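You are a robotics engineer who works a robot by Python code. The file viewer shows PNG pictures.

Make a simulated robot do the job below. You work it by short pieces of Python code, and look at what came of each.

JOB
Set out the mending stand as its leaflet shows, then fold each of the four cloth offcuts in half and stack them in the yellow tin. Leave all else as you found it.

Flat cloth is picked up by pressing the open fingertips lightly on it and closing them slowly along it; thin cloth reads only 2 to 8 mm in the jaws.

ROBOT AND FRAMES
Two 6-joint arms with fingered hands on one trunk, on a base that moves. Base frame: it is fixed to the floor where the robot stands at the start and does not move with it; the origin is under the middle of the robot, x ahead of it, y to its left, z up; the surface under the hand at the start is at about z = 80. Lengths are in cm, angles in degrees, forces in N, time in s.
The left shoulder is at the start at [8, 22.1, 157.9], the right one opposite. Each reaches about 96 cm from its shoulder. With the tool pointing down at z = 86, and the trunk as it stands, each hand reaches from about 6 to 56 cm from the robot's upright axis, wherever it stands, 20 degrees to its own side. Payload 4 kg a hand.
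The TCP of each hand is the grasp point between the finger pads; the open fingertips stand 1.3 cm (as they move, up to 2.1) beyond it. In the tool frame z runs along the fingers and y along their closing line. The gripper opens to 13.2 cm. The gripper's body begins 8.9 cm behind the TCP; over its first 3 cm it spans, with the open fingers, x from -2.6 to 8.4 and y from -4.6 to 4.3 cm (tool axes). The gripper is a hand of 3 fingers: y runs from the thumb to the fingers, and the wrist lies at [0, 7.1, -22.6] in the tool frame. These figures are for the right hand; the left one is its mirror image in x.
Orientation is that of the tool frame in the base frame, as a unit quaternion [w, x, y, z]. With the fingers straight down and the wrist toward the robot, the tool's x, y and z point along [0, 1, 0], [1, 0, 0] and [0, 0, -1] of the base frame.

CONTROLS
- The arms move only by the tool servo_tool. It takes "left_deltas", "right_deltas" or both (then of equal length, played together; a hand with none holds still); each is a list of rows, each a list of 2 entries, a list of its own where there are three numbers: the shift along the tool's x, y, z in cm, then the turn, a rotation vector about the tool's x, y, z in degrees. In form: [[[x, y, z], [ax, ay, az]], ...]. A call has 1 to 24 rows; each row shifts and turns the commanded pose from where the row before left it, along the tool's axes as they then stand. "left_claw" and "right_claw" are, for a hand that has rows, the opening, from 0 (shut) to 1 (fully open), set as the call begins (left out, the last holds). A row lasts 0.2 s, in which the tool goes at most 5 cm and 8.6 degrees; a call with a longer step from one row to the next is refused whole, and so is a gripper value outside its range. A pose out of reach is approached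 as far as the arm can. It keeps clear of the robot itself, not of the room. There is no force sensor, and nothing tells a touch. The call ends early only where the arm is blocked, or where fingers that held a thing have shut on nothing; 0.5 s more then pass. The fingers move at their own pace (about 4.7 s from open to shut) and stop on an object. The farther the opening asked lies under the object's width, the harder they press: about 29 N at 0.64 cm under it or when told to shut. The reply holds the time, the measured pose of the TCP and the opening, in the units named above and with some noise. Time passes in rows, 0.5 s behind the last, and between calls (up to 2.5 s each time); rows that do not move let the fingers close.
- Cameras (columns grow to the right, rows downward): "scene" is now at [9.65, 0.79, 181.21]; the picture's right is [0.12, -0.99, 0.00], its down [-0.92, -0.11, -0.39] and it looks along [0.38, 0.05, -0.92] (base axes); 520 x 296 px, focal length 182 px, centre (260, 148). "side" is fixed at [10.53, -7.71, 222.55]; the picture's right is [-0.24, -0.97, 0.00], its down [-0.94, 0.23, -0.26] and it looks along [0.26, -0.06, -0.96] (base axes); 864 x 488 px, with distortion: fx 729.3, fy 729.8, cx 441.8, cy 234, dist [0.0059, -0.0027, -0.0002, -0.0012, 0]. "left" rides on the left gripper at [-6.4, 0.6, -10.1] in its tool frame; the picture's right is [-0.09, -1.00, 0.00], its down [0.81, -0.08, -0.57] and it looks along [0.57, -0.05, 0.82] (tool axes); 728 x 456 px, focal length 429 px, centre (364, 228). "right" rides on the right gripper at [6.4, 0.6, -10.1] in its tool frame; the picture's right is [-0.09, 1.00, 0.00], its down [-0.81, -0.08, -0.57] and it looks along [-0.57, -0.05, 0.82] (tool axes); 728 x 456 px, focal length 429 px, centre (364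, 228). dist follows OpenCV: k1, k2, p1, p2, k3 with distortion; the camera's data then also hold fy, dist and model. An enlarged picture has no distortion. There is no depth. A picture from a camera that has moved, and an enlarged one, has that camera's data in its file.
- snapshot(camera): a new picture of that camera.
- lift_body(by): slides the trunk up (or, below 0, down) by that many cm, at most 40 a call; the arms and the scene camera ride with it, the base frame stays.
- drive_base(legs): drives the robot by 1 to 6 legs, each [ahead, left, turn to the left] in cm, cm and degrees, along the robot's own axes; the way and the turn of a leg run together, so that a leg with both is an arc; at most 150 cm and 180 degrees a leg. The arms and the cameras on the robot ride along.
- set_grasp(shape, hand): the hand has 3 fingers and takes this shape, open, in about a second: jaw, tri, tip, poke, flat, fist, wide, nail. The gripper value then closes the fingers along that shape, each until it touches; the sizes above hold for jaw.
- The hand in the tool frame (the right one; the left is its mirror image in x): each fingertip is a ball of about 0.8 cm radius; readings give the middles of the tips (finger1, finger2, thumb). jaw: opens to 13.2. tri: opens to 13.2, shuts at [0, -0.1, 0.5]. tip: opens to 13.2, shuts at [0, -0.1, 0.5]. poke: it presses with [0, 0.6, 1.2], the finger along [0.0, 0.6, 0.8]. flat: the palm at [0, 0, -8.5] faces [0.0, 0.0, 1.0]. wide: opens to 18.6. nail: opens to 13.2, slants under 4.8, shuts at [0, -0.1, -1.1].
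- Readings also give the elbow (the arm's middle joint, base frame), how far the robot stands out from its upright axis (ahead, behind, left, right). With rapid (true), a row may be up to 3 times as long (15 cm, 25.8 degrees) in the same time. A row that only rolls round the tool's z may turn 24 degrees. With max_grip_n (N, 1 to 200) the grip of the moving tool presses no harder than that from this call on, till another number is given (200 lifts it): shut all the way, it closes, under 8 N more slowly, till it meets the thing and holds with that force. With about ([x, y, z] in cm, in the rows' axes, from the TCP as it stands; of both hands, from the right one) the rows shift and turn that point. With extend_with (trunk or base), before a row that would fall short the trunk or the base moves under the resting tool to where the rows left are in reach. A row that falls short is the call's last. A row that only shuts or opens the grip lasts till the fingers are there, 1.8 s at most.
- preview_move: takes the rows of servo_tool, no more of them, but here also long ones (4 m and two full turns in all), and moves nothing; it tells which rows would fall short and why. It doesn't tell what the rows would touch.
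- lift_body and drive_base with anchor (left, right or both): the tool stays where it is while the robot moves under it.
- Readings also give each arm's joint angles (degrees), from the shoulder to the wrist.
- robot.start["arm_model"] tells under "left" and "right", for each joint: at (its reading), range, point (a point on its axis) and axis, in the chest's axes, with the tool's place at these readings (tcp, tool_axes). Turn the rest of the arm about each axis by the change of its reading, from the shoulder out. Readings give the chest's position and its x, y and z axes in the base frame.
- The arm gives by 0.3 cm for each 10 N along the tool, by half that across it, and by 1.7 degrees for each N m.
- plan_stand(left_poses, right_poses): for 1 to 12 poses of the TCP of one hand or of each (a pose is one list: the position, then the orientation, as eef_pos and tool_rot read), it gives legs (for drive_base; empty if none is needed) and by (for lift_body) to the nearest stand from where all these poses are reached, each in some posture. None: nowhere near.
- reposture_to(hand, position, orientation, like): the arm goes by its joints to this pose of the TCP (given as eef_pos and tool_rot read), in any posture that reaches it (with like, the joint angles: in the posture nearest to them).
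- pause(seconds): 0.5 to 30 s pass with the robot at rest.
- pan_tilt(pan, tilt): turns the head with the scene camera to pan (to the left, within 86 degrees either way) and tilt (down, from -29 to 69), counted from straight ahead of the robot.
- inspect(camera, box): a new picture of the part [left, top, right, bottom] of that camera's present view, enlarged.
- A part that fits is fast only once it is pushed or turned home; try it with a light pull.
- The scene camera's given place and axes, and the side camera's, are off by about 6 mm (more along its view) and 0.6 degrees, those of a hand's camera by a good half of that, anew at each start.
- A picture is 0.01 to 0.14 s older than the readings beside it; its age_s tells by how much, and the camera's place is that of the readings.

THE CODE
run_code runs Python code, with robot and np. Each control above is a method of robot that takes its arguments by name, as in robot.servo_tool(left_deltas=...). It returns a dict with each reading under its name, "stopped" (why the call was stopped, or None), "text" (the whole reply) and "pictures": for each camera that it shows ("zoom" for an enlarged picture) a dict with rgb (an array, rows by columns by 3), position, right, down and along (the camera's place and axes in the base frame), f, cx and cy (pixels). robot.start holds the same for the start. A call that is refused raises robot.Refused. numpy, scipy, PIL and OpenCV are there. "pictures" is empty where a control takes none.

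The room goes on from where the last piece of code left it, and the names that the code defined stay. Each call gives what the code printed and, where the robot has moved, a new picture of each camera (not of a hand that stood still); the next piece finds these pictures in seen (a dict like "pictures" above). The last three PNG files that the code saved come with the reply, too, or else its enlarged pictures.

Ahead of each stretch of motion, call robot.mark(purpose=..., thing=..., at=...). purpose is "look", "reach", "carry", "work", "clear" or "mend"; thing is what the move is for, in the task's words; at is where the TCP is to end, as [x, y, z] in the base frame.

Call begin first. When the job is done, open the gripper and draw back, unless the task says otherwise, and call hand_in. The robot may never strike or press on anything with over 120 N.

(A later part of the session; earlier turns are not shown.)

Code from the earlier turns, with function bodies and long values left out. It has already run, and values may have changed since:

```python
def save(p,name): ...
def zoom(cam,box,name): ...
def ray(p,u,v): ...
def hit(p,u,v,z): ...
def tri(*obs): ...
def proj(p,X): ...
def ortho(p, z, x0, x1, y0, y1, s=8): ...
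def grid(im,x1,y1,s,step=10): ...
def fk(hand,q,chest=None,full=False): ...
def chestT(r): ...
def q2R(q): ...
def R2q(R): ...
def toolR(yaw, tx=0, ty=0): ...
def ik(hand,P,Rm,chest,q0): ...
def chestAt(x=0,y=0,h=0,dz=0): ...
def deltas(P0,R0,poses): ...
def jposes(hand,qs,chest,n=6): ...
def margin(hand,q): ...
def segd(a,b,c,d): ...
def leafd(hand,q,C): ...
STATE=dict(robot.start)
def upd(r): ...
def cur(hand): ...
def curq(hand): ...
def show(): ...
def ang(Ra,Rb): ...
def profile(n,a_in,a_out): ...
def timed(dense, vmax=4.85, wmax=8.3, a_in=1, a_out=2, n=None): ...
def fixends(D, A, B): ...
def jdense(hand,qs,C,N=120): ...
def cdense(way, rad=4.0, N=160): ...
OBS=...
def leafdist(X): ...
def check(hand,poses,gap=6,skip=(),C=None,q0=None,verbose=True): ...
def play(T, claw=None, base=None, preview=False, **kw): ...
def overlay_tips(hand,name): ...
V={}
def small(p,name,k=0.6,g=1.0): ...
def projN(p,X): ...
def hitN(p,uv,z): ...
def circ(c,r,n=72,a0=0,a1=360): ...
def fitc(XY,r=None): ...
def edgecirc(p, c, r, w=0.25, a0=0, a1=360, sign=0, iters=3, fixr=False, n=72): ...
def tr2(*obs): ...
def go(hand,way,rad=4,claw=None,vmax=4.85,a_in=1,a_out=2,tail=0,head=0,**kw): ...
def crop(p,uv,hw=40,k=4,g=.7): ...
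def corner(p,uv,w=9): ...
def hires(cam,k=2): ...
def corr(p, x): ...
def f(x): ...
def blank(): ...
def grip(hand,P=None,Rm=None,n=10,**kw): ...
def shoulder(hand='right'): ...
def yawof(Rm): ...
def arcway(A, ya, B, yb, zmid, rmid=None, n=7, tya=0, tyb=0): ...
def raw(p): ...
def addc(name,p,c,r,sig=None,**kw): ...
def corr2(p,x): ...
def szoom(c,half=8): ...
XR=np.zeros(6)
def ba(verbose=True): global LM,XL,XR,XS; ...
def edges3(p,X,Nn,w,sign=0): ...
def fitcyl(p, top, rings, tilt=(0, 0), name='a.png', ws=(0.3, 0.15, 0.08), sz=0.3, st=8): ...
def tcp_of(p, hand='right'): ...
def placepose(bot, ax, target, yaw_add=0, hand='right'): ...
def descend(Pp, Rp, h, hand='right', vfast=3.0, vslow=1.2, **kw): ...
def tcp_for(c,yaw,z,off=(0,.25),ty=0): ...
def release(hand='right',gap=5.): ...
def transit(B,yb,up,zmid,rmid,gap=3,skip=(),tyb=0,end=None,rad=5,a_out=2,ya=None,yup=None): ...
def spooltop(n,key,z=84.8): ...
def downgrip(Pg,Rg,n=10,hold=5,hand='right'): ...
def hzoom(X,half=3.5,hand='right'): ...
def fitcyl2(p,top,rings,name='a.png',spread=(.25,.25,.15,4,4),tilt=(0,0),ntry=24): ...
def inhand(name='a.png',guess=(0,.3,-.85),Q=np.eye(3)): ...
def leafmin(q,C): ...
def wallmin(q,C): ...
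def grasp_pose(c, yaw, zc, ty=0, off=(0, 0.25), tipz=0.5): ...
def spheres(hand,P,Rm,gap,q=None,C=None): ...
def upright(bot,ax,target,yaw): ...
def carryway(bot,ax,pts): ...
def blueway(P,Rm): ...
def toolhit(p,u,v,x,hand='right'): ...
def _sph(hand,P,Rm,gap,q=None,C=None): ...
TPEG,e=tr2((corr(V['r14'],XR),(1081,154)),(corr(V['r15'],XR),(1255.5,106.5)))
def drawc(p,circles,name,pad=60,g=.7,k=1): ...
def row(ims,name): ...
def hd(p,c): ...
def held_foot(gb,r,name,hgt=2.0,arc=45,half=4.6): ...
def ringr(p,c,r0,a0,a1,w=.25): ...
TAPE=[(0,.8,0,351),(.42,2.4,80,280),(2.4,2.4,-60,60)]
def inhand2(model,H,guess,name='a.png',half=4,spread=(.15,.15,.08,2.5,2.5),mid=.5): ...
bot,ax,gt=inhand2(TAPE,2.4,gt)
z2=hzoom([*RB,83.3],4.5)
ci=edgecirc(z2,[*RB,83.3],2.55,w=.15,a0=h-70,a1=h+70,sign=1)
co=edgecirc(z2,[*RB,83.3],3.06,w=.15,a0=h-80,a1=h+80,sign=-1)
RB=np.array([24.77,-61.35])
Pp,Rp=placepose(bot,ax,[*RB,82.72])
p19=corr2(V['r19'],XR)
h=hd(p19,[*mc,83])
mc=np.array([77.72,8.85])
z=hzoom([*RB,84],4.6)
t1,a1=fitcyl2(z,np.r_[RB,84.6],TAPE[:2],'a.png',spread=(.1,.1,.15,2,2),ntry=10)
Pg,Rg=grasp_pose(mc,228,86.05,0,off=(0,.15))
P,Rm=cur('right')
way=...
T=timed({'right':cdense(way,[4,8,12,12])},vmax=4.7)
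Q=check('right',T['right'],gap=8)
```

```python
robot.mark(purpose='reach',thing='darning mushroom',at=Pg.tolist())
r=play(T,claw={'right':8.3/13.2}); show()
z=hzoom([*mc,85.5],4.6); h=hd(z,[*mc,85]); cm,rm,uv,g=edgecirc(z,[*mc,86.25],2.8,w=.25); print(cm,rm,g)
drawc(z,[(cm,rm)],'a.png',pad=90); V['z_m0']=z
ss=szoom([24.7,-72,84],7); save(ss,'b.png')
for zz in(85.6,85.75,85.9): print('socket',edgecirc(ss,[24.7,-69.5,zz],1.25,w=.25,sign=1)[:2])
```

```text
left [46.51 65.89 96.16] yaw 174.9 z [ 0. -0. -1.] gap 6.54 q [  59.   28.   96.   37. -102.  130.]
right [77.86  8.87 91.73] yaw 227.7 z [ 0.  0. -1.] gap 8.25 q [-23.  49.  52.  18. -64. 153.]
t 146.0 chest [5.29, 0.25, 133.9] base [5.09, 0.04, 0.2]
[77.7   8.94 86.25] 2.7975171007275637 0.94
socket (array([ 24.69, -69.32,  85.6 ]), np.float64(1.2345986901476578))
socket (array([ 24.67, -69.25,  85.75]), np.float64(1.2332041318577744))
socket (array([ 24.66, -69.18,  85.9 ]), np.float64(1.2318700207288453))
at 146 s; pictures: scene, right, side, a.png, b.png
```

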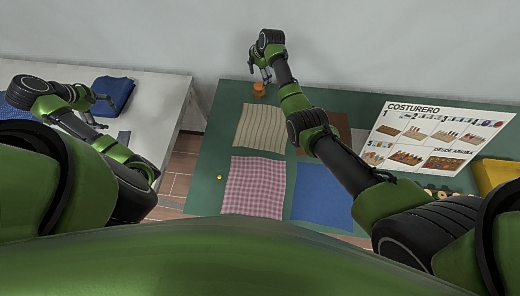

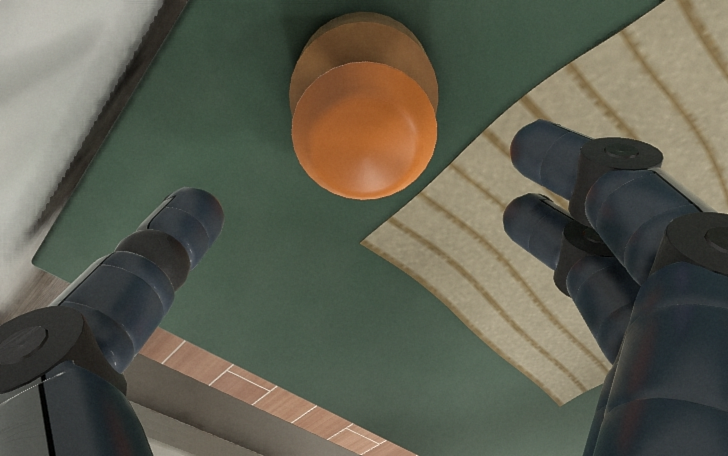

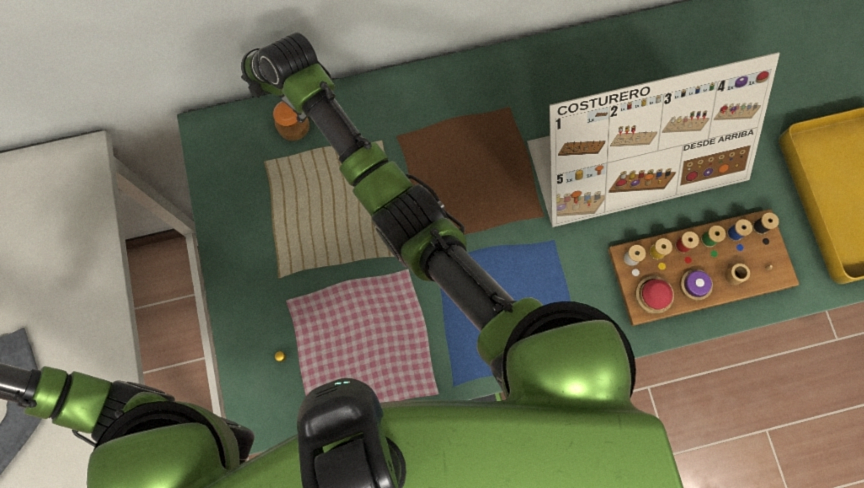

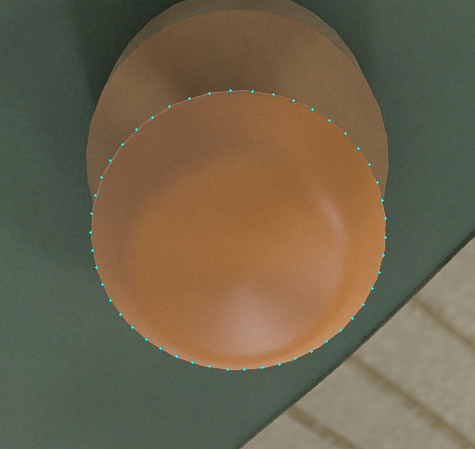

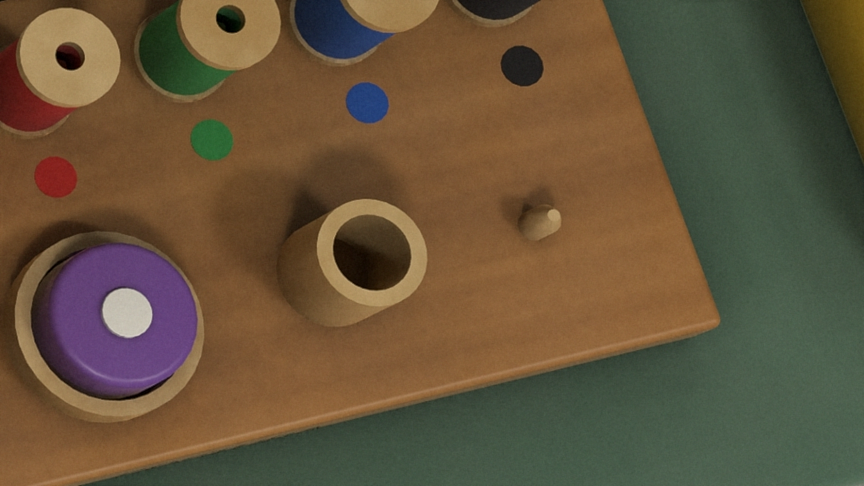

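```python
mc=np.array([77.71,8.89]); Pg,Rg=grasp_pose(mc,228,86.13,0,off=(0,.2),tipz=.46)
r=go('right',[(Pg+[0,0,2.5],Rg),(Pg,Rg)],rad=1,vmax=2.6,a_in=0,a_out=1,claw=7/13.2); show()
P,Rm=cur('right'); V['z_m1']=hzoom(P+Rm@[0,0,1],4.6)
r=play({'right':[(Pg,Rg)]},claw={'right':0},max_grip_n=10); show(); print(STATE['right_fingertips'])
P,Rm=cur('right'); V['z_m2']=hzoom(P+Rm@[0,0,1],4.6)
row([drawc(V[k],[([*mc,86.15],2.8),([*mc,80.1],1.1)],None,pad=90) for k in('z_m1','z_m2')],'a.png')
```

```text
left [46.53 65.91 96.15] yaw 174.9 z [ 0. -0. -1.] gap 6.54 q [  59.   28.   96.   37. -102.  130.]
right [77.88  9.05 86.61] yaw 228.2 z [-0.  0. -1.] gap 6.95 q [-23.  49.  42.  19. -56. 149.]
t 147.8 chest [5.3, 0.26, 133.9] base [5.09, 0.04, 0.2]
left [46.53 65.91 96.15] yaw 174.9 z [ 0. -0. -1.] gap 6.54 q [  59.   28.   96.   37. -102.  130.]
right [77.82  9.03 86.63] yaw 228.2 z [-0.  0. -1.] gap 5.13 q [-23.  49.  42.  19. -56. 149.]
t 148.7 chest [5.3, 0.26, 133.9] base [5.09, 0.04, 0.2]
[[1.16, 3.41, 0.48], [-1.2, 3.4, 0.46], [0.01, -3.53, 0.39]]
at 149 s; pictures: scene, right, side, a.png
```

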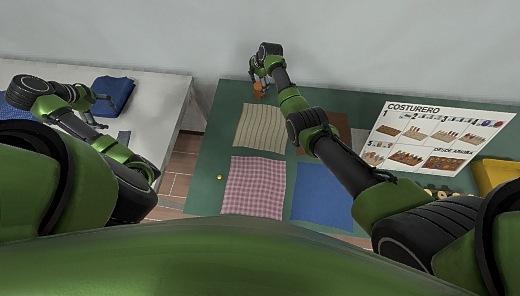

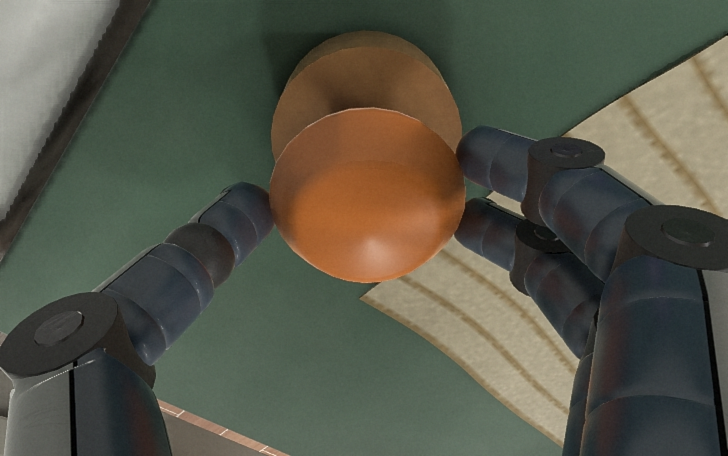

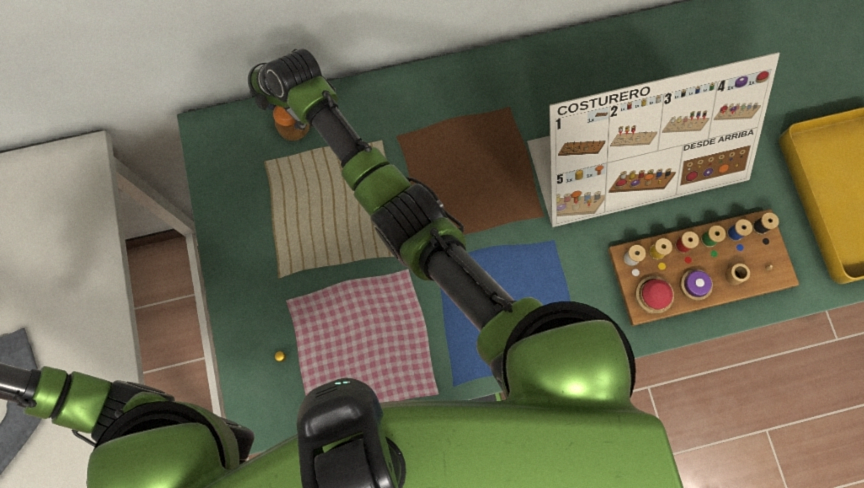

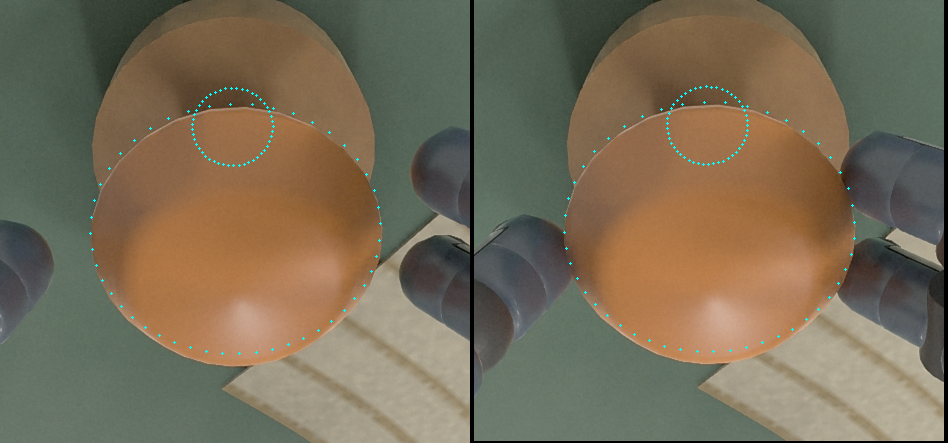

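```python
z=V['z_m2']; h=hd(z,[*mc,85])
for zz in(86.25,86.35,86.45): print(zz,edgecirc(z,[*mc,zz],2.8,w=.15,a0=h-100,a1=h+100)[:2])
P,Rm=cur('right'); bot=np.r_[mc,80.05]; ax=np.array([0,0,1.]); gb=Rm.T@(bot-P); OBS['mush']=(77.72,8.85,3.4,82.5); HELD=(gb-[0,0,.9],1.2)
SK=np.array([24.70,-69.3])
way=carryway(bot,ax,[(*bot[:2],85.3,228),(63,-8,86,218),(46.5,-28,87.5,196),(35,-46,88.6,166),(*SK,88.3,142)])
D=cdense(way,[2,12,10,8],N=300)
T=timed({'right':D},vmax=4.6,a_in=2); check('right',T['right'],gap=5.3); print(np.array([p[0] for p in T['right'][:4]])); rr=play(T,preview=True); blank()
```

```text
86.25 (array([77.71,  8.9 , 86.25]), np.float64(2.7855233924261764))
86.35 (array([77.75,  8.86, 86.35]), np.float64(2.7600410576172822))
86.45 (array([77.79,  8.81, 86.45]), np.float64(2.7331462073045163))
right 24 rows; joint margin (np.float64(5.5), 14, [36.0, -8.0, 141.0, 23.0, -99.0, 154.0]) max step 17 end q [ 81.  17. 112.  27. -96. 147.] near: {'wall': (1.9, 'cam', 0), 'table': (1.3, 'held', 0), 'mush': (-1.2, 'held', 0), 'white': (1.3, 'held', 18), 'yellow': (1.6, 'held', 19), 'red': (2.6, 'held', 20), 'cushion': (3.7, 'held', 19), 'tape': (3.7, 'held', 20), 'socket': (2.1, 'held', 23)}
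[[77.82  9.03 88.14]
 [77.63  8.81 91.12]
 [74.83  5.59 92.02]
 [71.86  2.16 92.16]]
['every row is in reach']
at 149 s; pictures: scene, side, a.png
```

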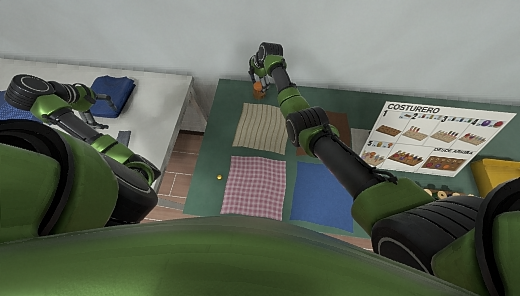

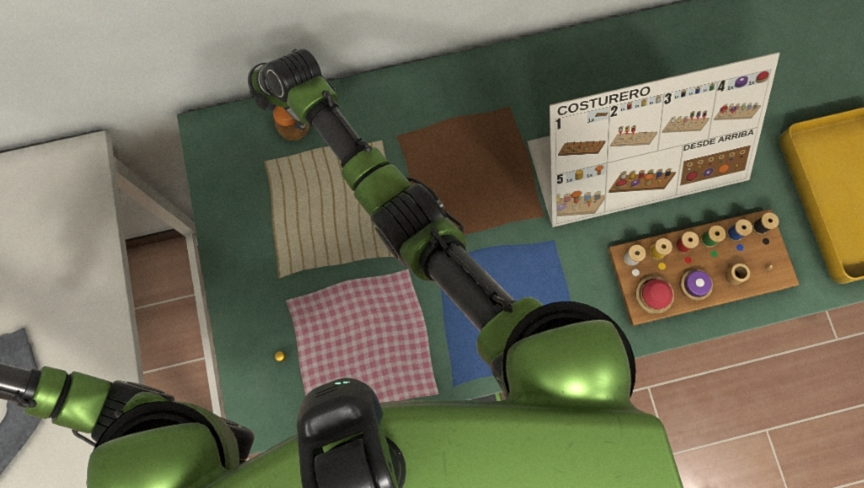

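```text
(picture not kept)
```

```python
robot.mark(purpose='carry',thing='darning mushroom',at=upright(bot,ax,[*SK,82.3],142)[0].tolist())
r=go('right',[(P+[0,0,4.2],Rm)],vmax=1.6,a_in=1,a_out=1); show(); print(STATE['right_fingertips'])
P,Rm=cur('right'); z=V['z_m3']=hzoom(P+Rm@[0,0,1.5],4.2); b=P+Rm@gb
drawc(z,[(b+[0,0,6.15],2.8),(b,1.1)],'a.png',pad=90,k=2); save(dict(robot.inspect(camera='scene',box=[238,60,288,104])['pictures']['zoom']),'b.png')
```

```text
left [46.53 65.91 96.15] yaw 174.9 z [ 0. -0. -1.] gap 6.54 q [  59.   28.   96.   37. -102.  130.]
right [77.75  9.05 90.85] yaw 228.2 z [ 0.  0. -1.] gap 4.86 q [-23.  49.  50.  18. -63. 152.]
t 150.0 chest [5.3, 0.26, 133.9] base [5.09, 0.04, 0.2]
[[1.25, 3.27, 0.49], [-1.19, 3.24, 0.48], [-0.03, -3.19, 0.34]]
at 150 s; pictures: scene, right, side, a.png, b.png
```

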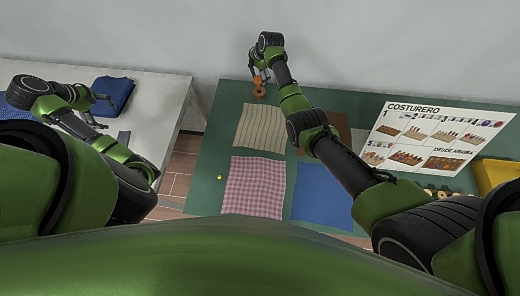

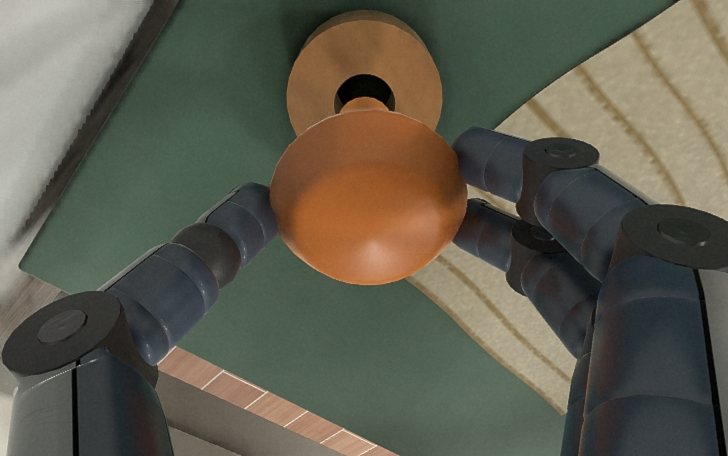

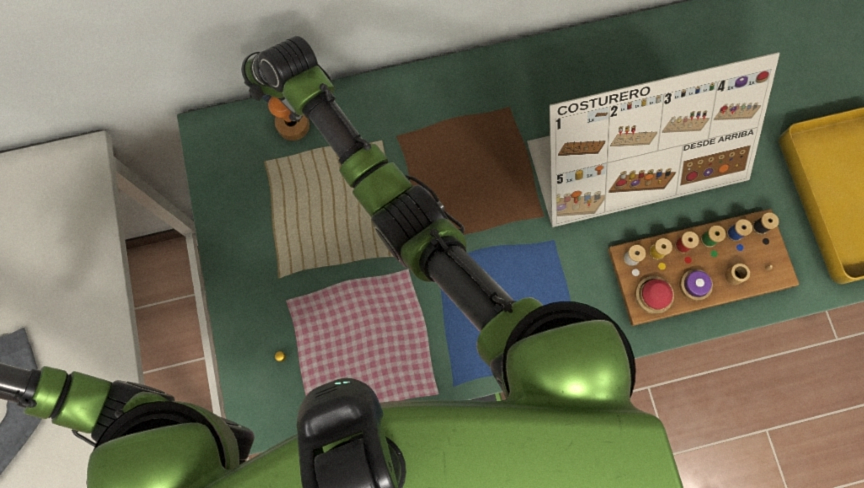

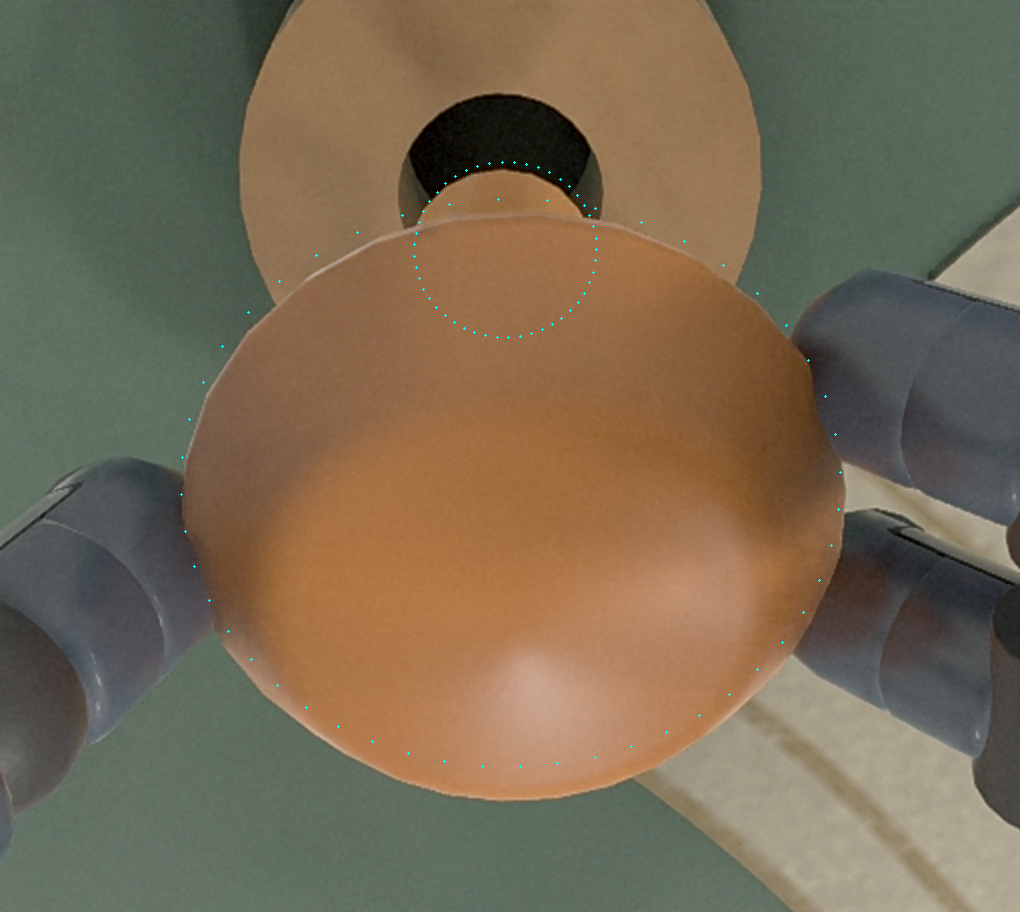

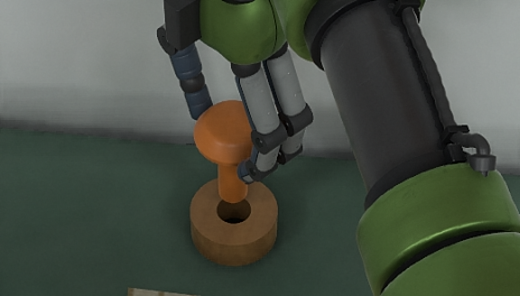

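```python
def mush_meas(name):
    P,Rm=cur('right'); z=hzoom(P+Rm@[0,0,1.5],4.2); b=P+Rm@gb; h=hd(z,b)
    cc_,rr_,uv,g=edgecirc(z,b+[0,0,6.25],2.785,w=.2,a0=h-100,a1=h+100,fixr=True); cs,rs_,uv,g2=edgecirc(z,b+[0,0,.35],1.09,w=.25,a0=h-50,a1=h+50,fixr=True)
    print('cap in tool',Rm.T@(cc_-P),g,'stem in tool',Rm.T@(cs-P),g2); drawc(z,[(cc_,2.785),(cs,1.09)],name,pad=90); return cc_,cs
cc_,cs=mush_meas(None)
bot=P+Rm@gb
way=carryway(bot,ax,[(63,-8,86,218),(46.5,-28,87.5,196),(35,-46,88.7,166),(*SK,88.3,142)])
T=timed({'right':cdense(way,[12,10,8],N=300)},vmax=4.4,a_in=2); check('right',T['right'],gap=5.3)
r=play(T); show(); cc_,cs=mush_meas('a.png')
z2=hzoom([*SK,85.7],3.5); h=hd(z2,[*SK,85]); save(z2,'b.png')
for zz in(85.6,85.75,85.9): co=edgecirc(z2,[*SK,zz],1.73,w=.25,a0=h-50,a1=h+50,fixr=True); print(co[0],co[3])
```

```text
cap in tool [-0.06  0.2   0.33] 0.93 stem in tool [0.06 0.14 6.23] 1.0
right 24 rows; joint margin (np.float64(5.3), 14, [39.0, -8.0, 142.0, 24.0, -99.0, 154.0]) max step 12 end q [ 81.  17. 112.  26. -96. 147.] near: {'wall': (3.0, 'cam', 0), 'mush': (1.6, 'held', 0), 'white': (1.4, 'held', 17), 'yellow': (1.7, 'held', 18), 'cushion': (3.8, 'held', 19), 'red': (2.8, 'held', 20), 'tape': (3.6, 'held', 20), 'socket': (2.1, 'held', 23)}
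left [46.52 65.81 96.21] yaw 174.9 z [ 0.  0. -1.] gap 6.54 q [  59.   28.   96.   36. -101.  130.]
right [ 24.69 -69.27  95.13] yaw 142.0 z [ 0.01 -0.01 -1.  ] gap 4.86 q [ 82.  16. 113.  27. -97. 147.]
t 156.2 chest [5.1, 0.01, 133.9] base [5.09, 0.04, 0.2]
cap in tool [0.03 0.27 0.33] 0.89 stem in tool [0.13 0.19 6.23] 1.0
[ 24.68 -69.32  85.6 ] 1.0
[ 24.66 -69.35  85.75] 1.0
[ 24.63 -69.37  85.9 ] 1.0
at 156 s; pictures: scene, right, side, a.png, b.png
```

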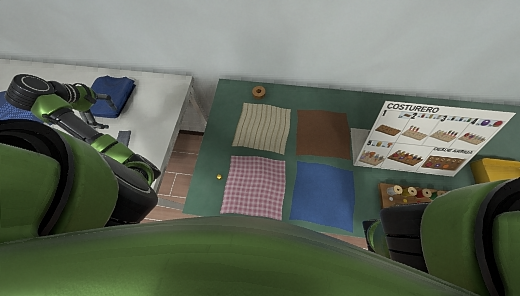

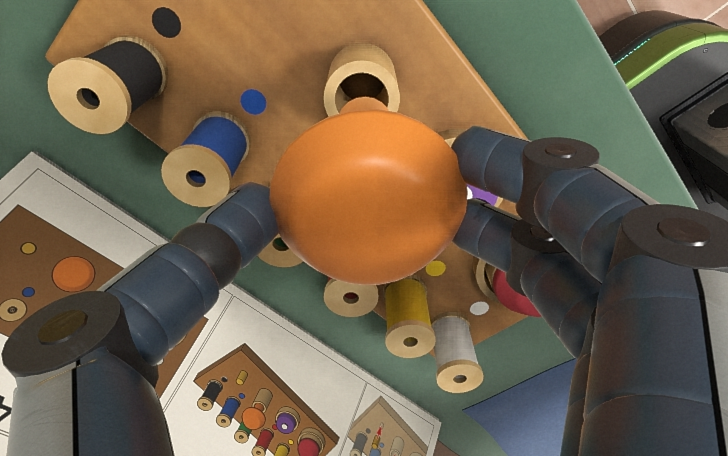

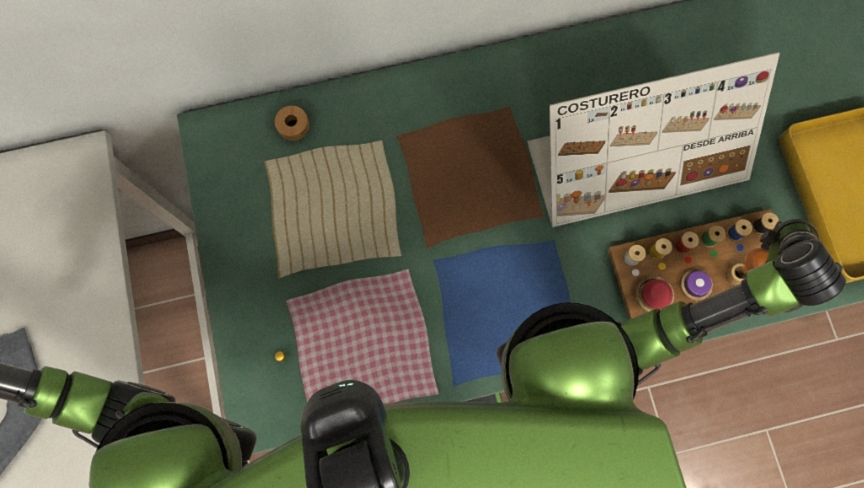

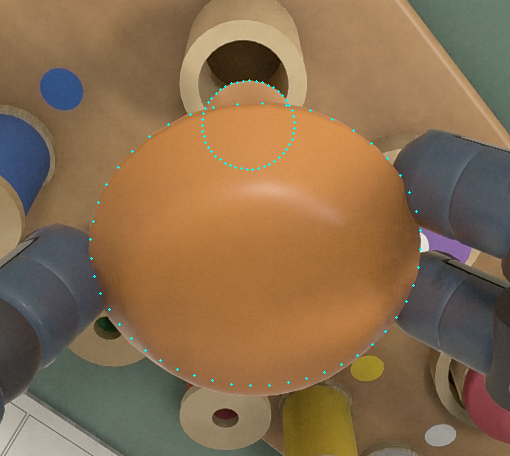

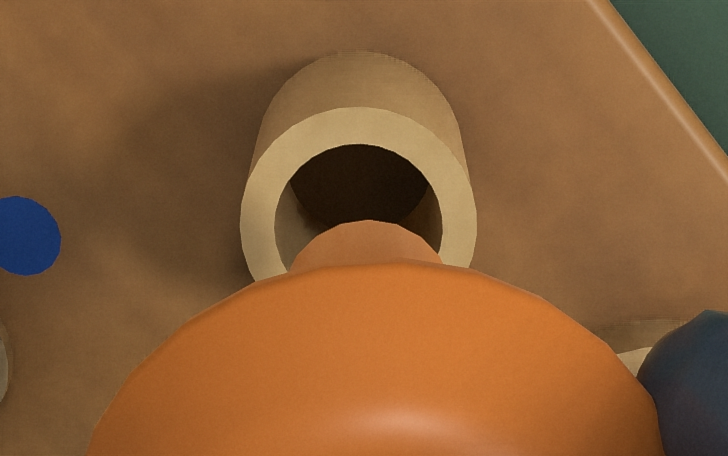

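```python
SK=np.array([24.68,-69.32]); P,Rm=cur('right'); bot=P+Rm@np.array([.06,.21,6.58]); top=P+Rm@np.array([.03,.27,.33]); ax=(top-bot)/np.linalg.norm(top-bot)
Pp,Rp=placepose(bot,ax,[*SK,82.25]); r=descend(Pp,Rp,4.0,vslow=1.); show(); print(Pp)
P,Rm=cur('right'); z=hzoom(P+Rm@[0,0,1.5],4.6); h=hd(z,P); cc_,rr_,uv,g=edgecirc(z,P+Rm@[0,.25,.33],2.785,w=.2,a0=h-100,a1=h+100,fixr=True); print('cap',cc_,Rm.T@(cc_-P),g); drawc(z,[(cc_,2.785)],'a.png',pad=100)
# the thimble, from earlier views
tp=[]
for k,(u,v) in (('r18',(516*2,333*2)),('r9',(1143,880))): tp.append((corr(V[k],XR),(u,v)))
print(tr2(*tp)); st_=szoom([30.6,20.3,81]); save(st_,'b.png')
p7=corr2(V['r7'],XR); h=hd(p7,[30.6,20.3,80]); tb,rt,uv,g=edgecirc(p7,[30.6,20.3,80.05],.9,w=.5,a0=h-70,a1=h+70); print('thimble foot',tb,rt,g); drawc(p7,[(tb,rt),([*tb[:2],82.2],.8)],'c.png',pad=60,k=3);
```

```text
left [46.52 65.81 96.21] yaw 174.9 z [ 0.  0. -1.] gap 6.54 q [  59.   28.   96.   36. -101.  130.]
right [ 24.88 -69.39  88.86] yaw 142.0 z [-0.01  0.01 -1.  ] gap 4.86 q [ 82.  13. 106.  26. -89. 143.]
t 158.0 chest [5.1, 0.02, 133.9] base [5.09, 0.04, 0.2]
[ 24.91 -69.47  88.83]
cap [ 24.65 -69.25  88.53] [0.03 0.26 0.33] 0.86
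(array([30.74, 20.25, 82.06]), [0.14, 0.14])
thimble foot [30.8  20.2  80.05] 0.8546993590112598 0.99
at 158 s; pictures: scene, right, side, a.png, b.png, c.png
```

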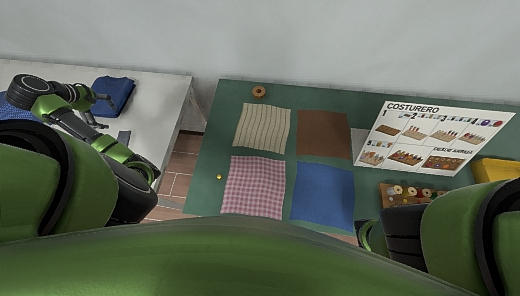

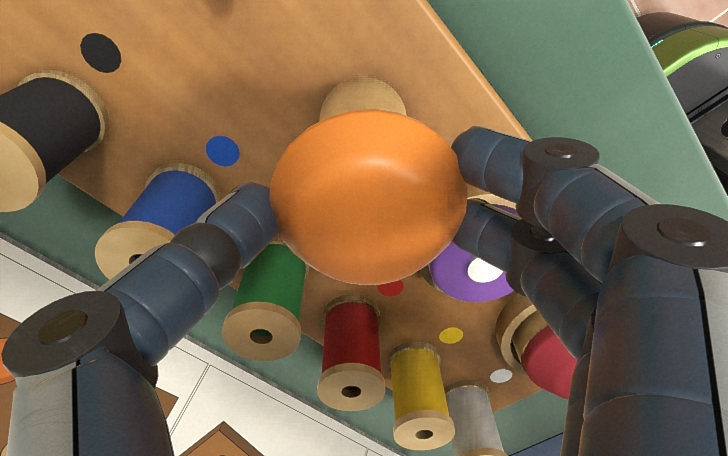

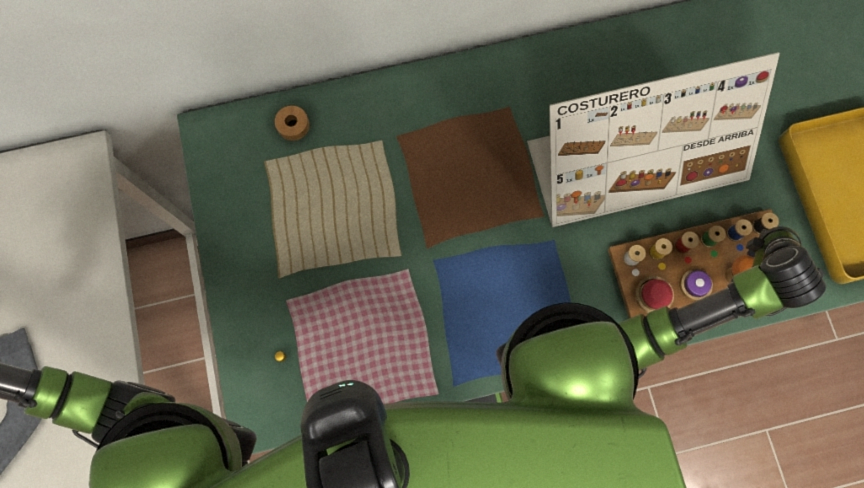

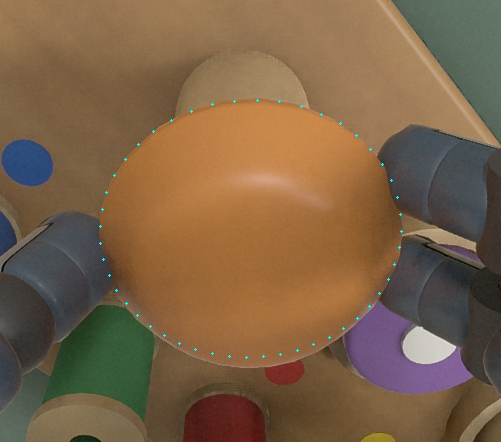

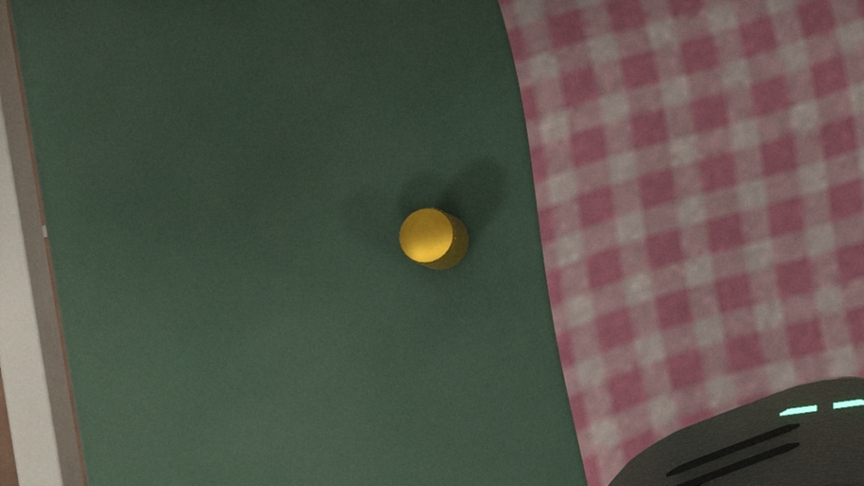

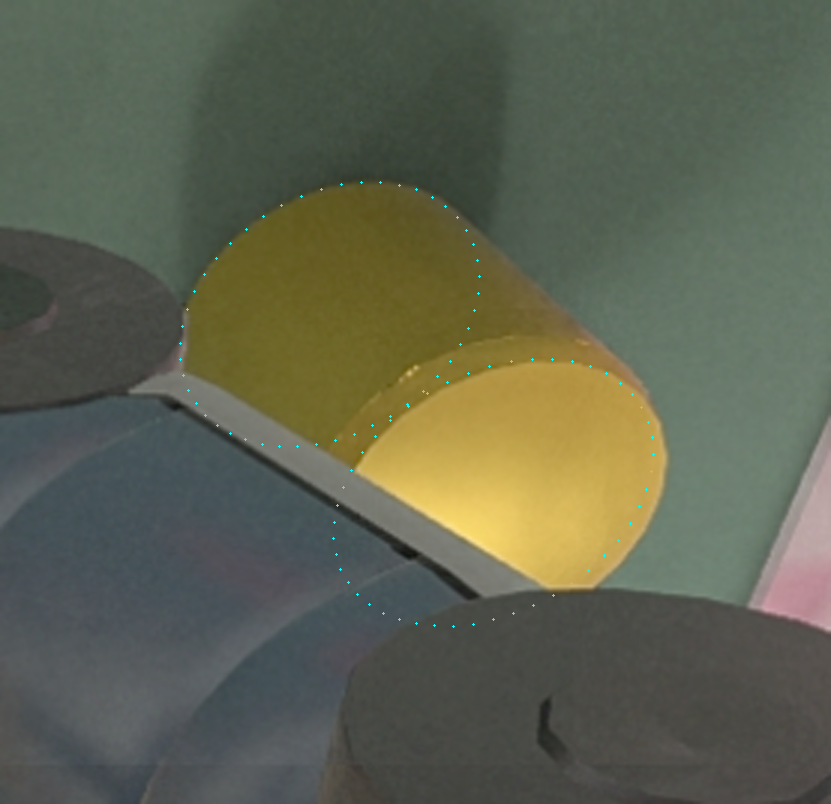

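```python
robot.mark(purpose='clear',thing='darning mushroom',at=(cur('right')[0]+[0,0,4]).tolist())
r=release(gap=6.8); HELD=None; OBS['cap']=(*SK,2.8,89.8); OBS['thimble']=(30.8,20.2,.86,82.3)
P,Rm=cur('right'); z=hzoom(P+Rm@[0,0,1.5],4.6); h=hd(z,P); cc_,rr_,uv,g=edgecirc(z,[*SK,88.4],2.785,w=.3,a0=h-100,a1=h+100); print('cap',cc_,rr_,g); drawc(z,[(cc_,rr_)],'a.png',pad=100)
TH=np.array([30.8,20.2,80.05]); Pg,Rg=grasp_pose(TH,275,81.45,0,off=(0,.22))
way=[(P,Rm),(P+[0,0,4.6],Rm),([36,-46,92],toolR(172)),([45.5,-24,90.5],toolR(208)),([42,3,89],toolR(250)),(Pg+[0,0,4.5],Rg)]
T=timed({'right':cdense(way,[3,10,12,12])},vmax=4.9,a_out=1); Q=check('right',T['right'],gap=6.8); rr=play(T,preview=True)
```

```text
cap [ 24.73 -69.22  88.4 ] 2.8024618931759373 0.97
right 22 rows; joint margin (np.float64(8.2), 8, [35.0, -12.0, 139.0, 26.0, -95.0, 146.0]) max step 9 end q [-62.   6. 110.  21. -82. 151.] near: {'cap': (0.8, 'tip', 0), 'blue': (3.9, 'tip', 0), 'thimble': (3.5, 'tip', 20)}
['every row is in reach']
at 159 s; pictures: scene, right, side, a.png
```

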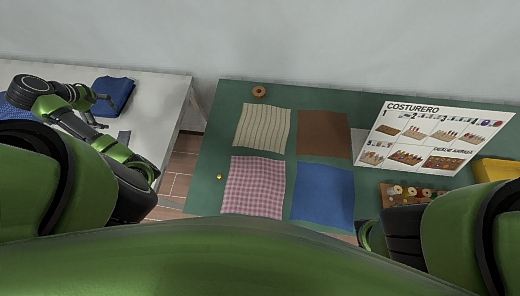

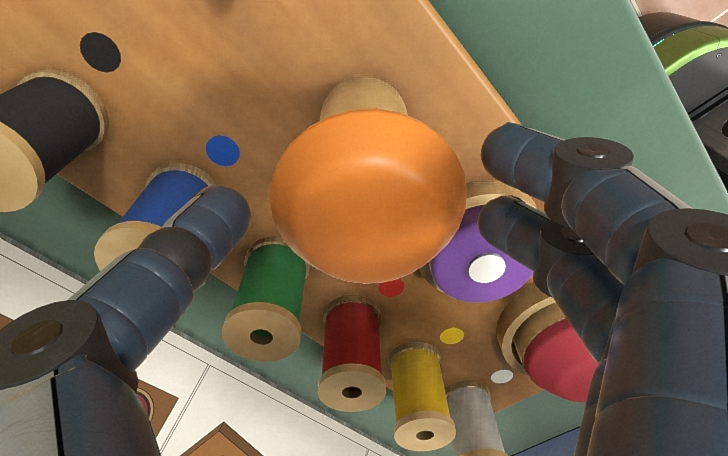

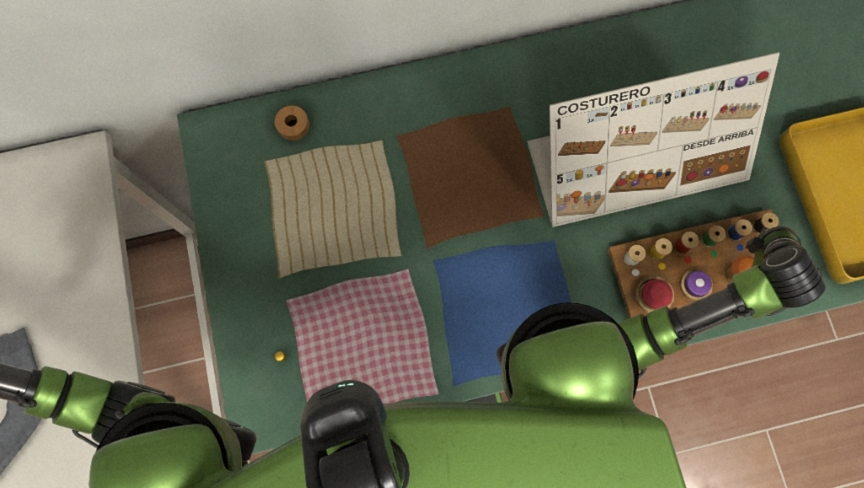

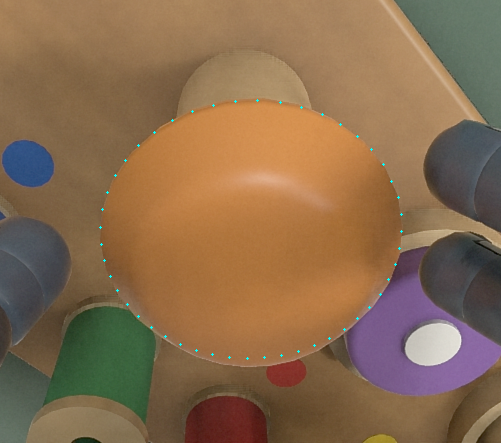

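```python
robot.mark(purpose='reach',thing='thimble',at=Pg.tolist())
way[1]=(P+[0,0,5.2],Rm); T=timed({'right':cdense(way,[2.5,10,12,12])},vmax=4.8,a_in=2,a_out=1); print(len(T['right']))
r=play(T); show()
z=hzoom(TH+[0,0,1],2); h=hd(z,TH); tb,rt,uv,g=edgecirc(z,TH,.86,w=.25,a0=h-70,a1=h+70); print(tb,rt,g)
for zz in(82.1,82.25,82.4): print(edgecirc(z,[*tb[:2],zz],.82,w=.15)[:2])
drawc(z,[(tb,rt)],'a.png',pad=140); V['r22']=hires('right',2)
```

```text
23
left [46.53 65.88 96.17] yaw 174.9 z [ 0. -0. -1.] gap 6.54 q [  59.   28.   96.   36. -102.  130.]
right [30.82 20.45 86.44] yaw 275.0 z [ 0. -0. -1.] gap 6.69 q [-63.   6. 111.  20. -82. 151.]
t 164.3 chest [5.12, 0.26, 133.9] base [5.09, 0.04, 0.2]
[30.73 20.13 80.05] 0.8974180614757703 1.0
(array([30.66, 20.12, 82.1 ]), np.float64(0.8523297413234022))
(array([30.73, 20.12, 82.25]), np.float64(0.8434285354878732))
(array([30.8 , 20.13, 82.4 ]), np.float64(0.834624612173265))
at 164 s; pictures: scene, right, side, a.png
```

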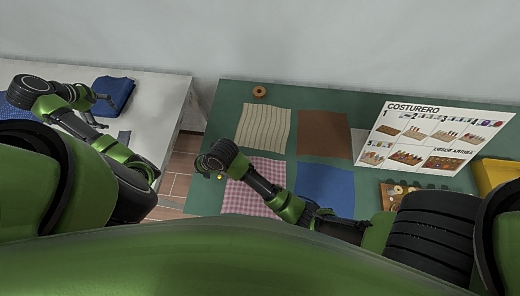

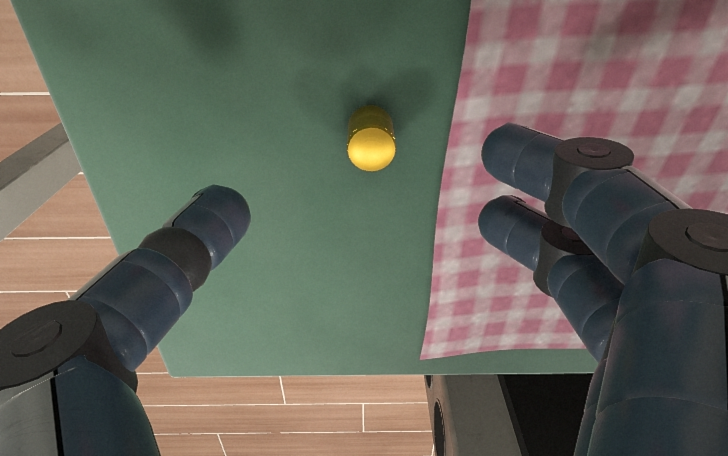

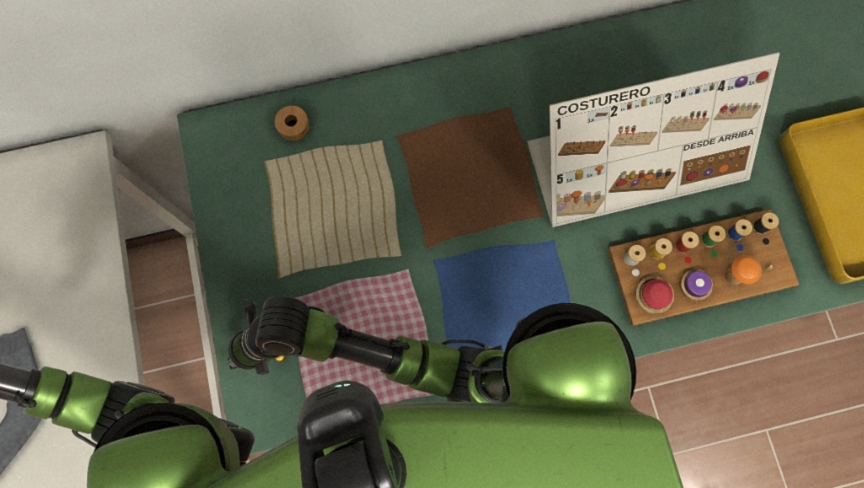

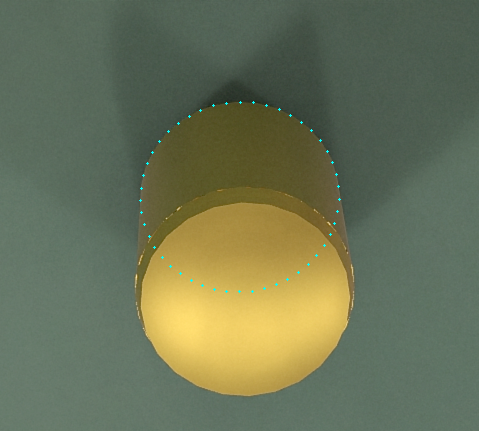

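```python
TH=np.array([30.73,20.13,80.05]); Pg,Rg=grasp_pose(TH,275,81.42,0,off=(0,.22),tipz=.47)
r=downgrip(Pg,Rg,n=8,hold=9)
THIM=[(0,.843,0,351),(.2,.9,-70,70),(2.2,.9,-65,65)]
P,Rm=cur('right'); bot,ax,gt=inhand2(THIM,2.2,Rm.T@(TH+[0,0,2.2]-P),half=2.2,spread=(.15,.15,.08,4,4))
```

```text
left [46.52 65.91 96.15] yaw 174.9 z [ 0. -0. -1.] gap 6.54 q [  59.   28.   96.   36. -102.  130.]
right [30.81 20.34 81.89] yaw 275.0 z [ 0.  0. -1.] gap 0.84 q [-62.   4. 106.  21. -75. 148.]
t 167.8 chest [5.12, 0.26, 133.9] base [5.09, 0.04, 0.2]
[[1.28, 0.97, 0.47], [-1.18, 1.15, 0.66], [0.04, -1.26, 0.28]]
top [30.8  20.08 82.3 ] tilt [ 4.14 -0.16] scores [np.float64(0.86), np.float64(0.86), np.float64(0.86), np.float64(0.86), np.float64(0.86), np.float64(0.86)]
top in tool [-0.04  0.26 -0.41] bottom in tool [-0.02  0.1   1.79] bottom [30.8  20.24 80.1 ]
at 168 s; pictures: scene, right, side, a.png
```

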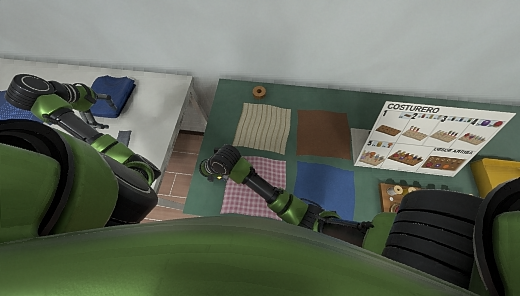

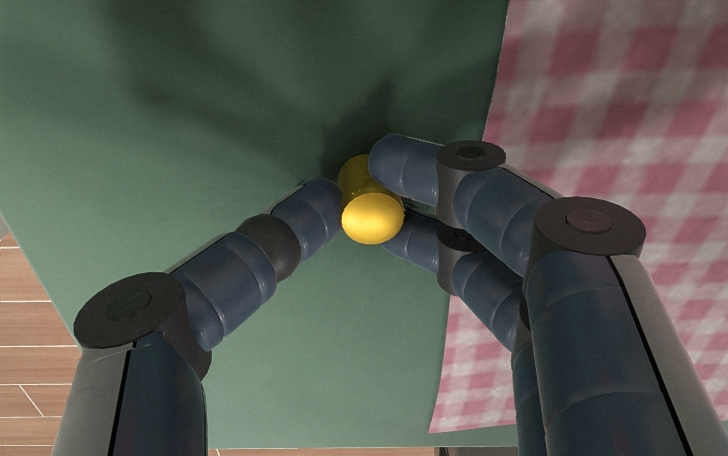

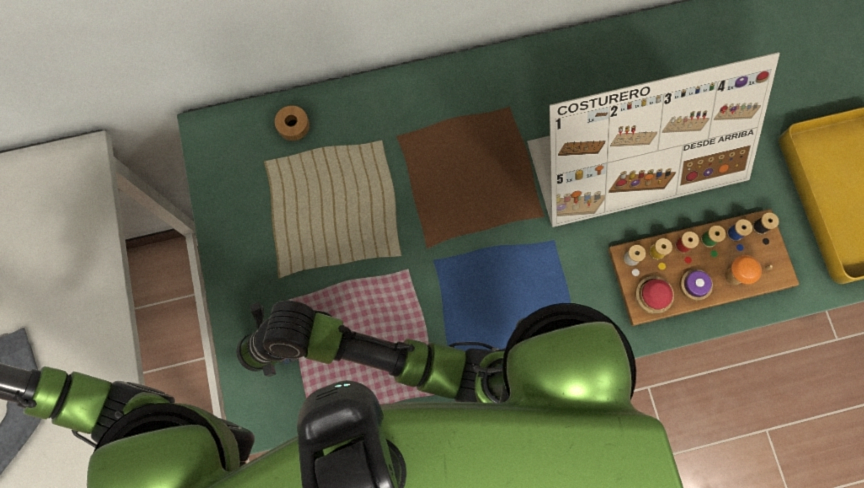

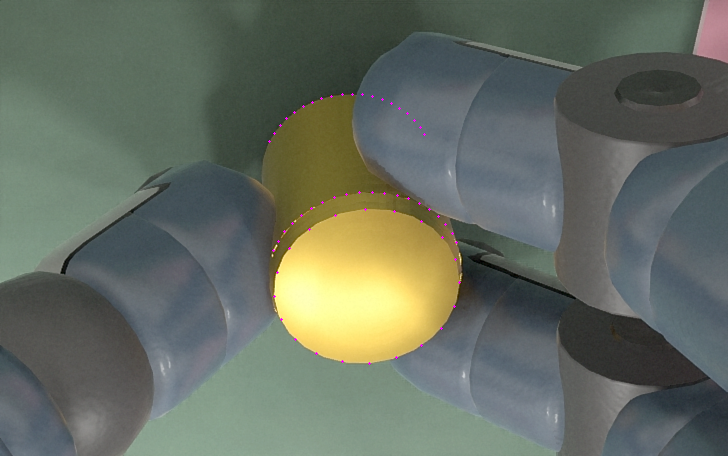

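```python
del OBS['thimble']; HELD=(Rm.T@(bot+[0,0,.7]-P),1.); TP=TPEG[:2]
way=carryway(bot,ax,[(*bot[:2],84.5,273),(42,3,86.5,248),(45,-25,88.5,207),(35,-50,90.6,174),(*TP,91.4,168)])
T=timed({'right':cdense(way,[3,12,12,10],N=300)},vmax=4.95,a_in=1,a_out=1); check('right',T['right'],gap=1.2); rr=play(T,preview=True)
Pp,Rp=upright(bot,ax,[*TP,82.2],168); check('right',[(Pp+[0,0,h_],Rp) for h_ in(6,4,2,0)],gap=3.2,q0=[80,20,0,100,30,-95,130]); blank()
```

```text
right 23 rows; joint margin (np.float64(8.5), 18, [71.0, 11.0, 117.0, 33.0, -106.0, 133.0]) max step 9 end q [  83.   30.   88.   34. -102.  122.] near: {'table': (2.2, 'held', 0), 'white': (3.3, 'held', 16), 'yellow': (3.6, 'held', 17), 'red': (3.8, 'held', 18), 'cap': (1.1, 'held', 20)}
['every row is in reach']
right 4 rows; joint margin (np.float64(16.4), 0, [83.0, 28.0, 85.0, 34.0, -99.0, 119.0]) max step 15 end q [ 83.  26.  78.  34. -91. 114.] near: {'cap': (2.2, 'fing', 3), 'black': (0.8, 'kn', 3), 'socket': (3.0, 'tip', 2), 'blue': (3.3, 'kn', 3), 'table': (1.9, 'held', 3)}
at 168 s; pictures: scene, side, a.png
```

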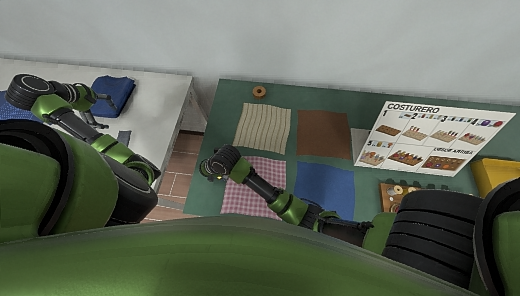

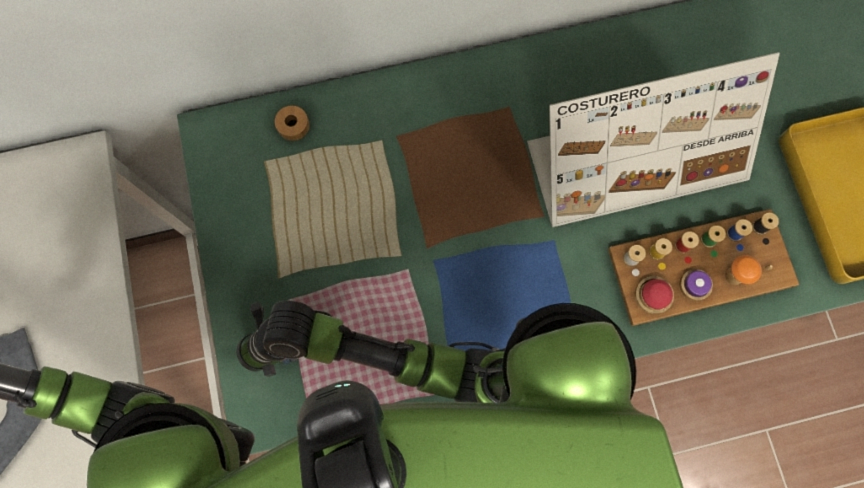

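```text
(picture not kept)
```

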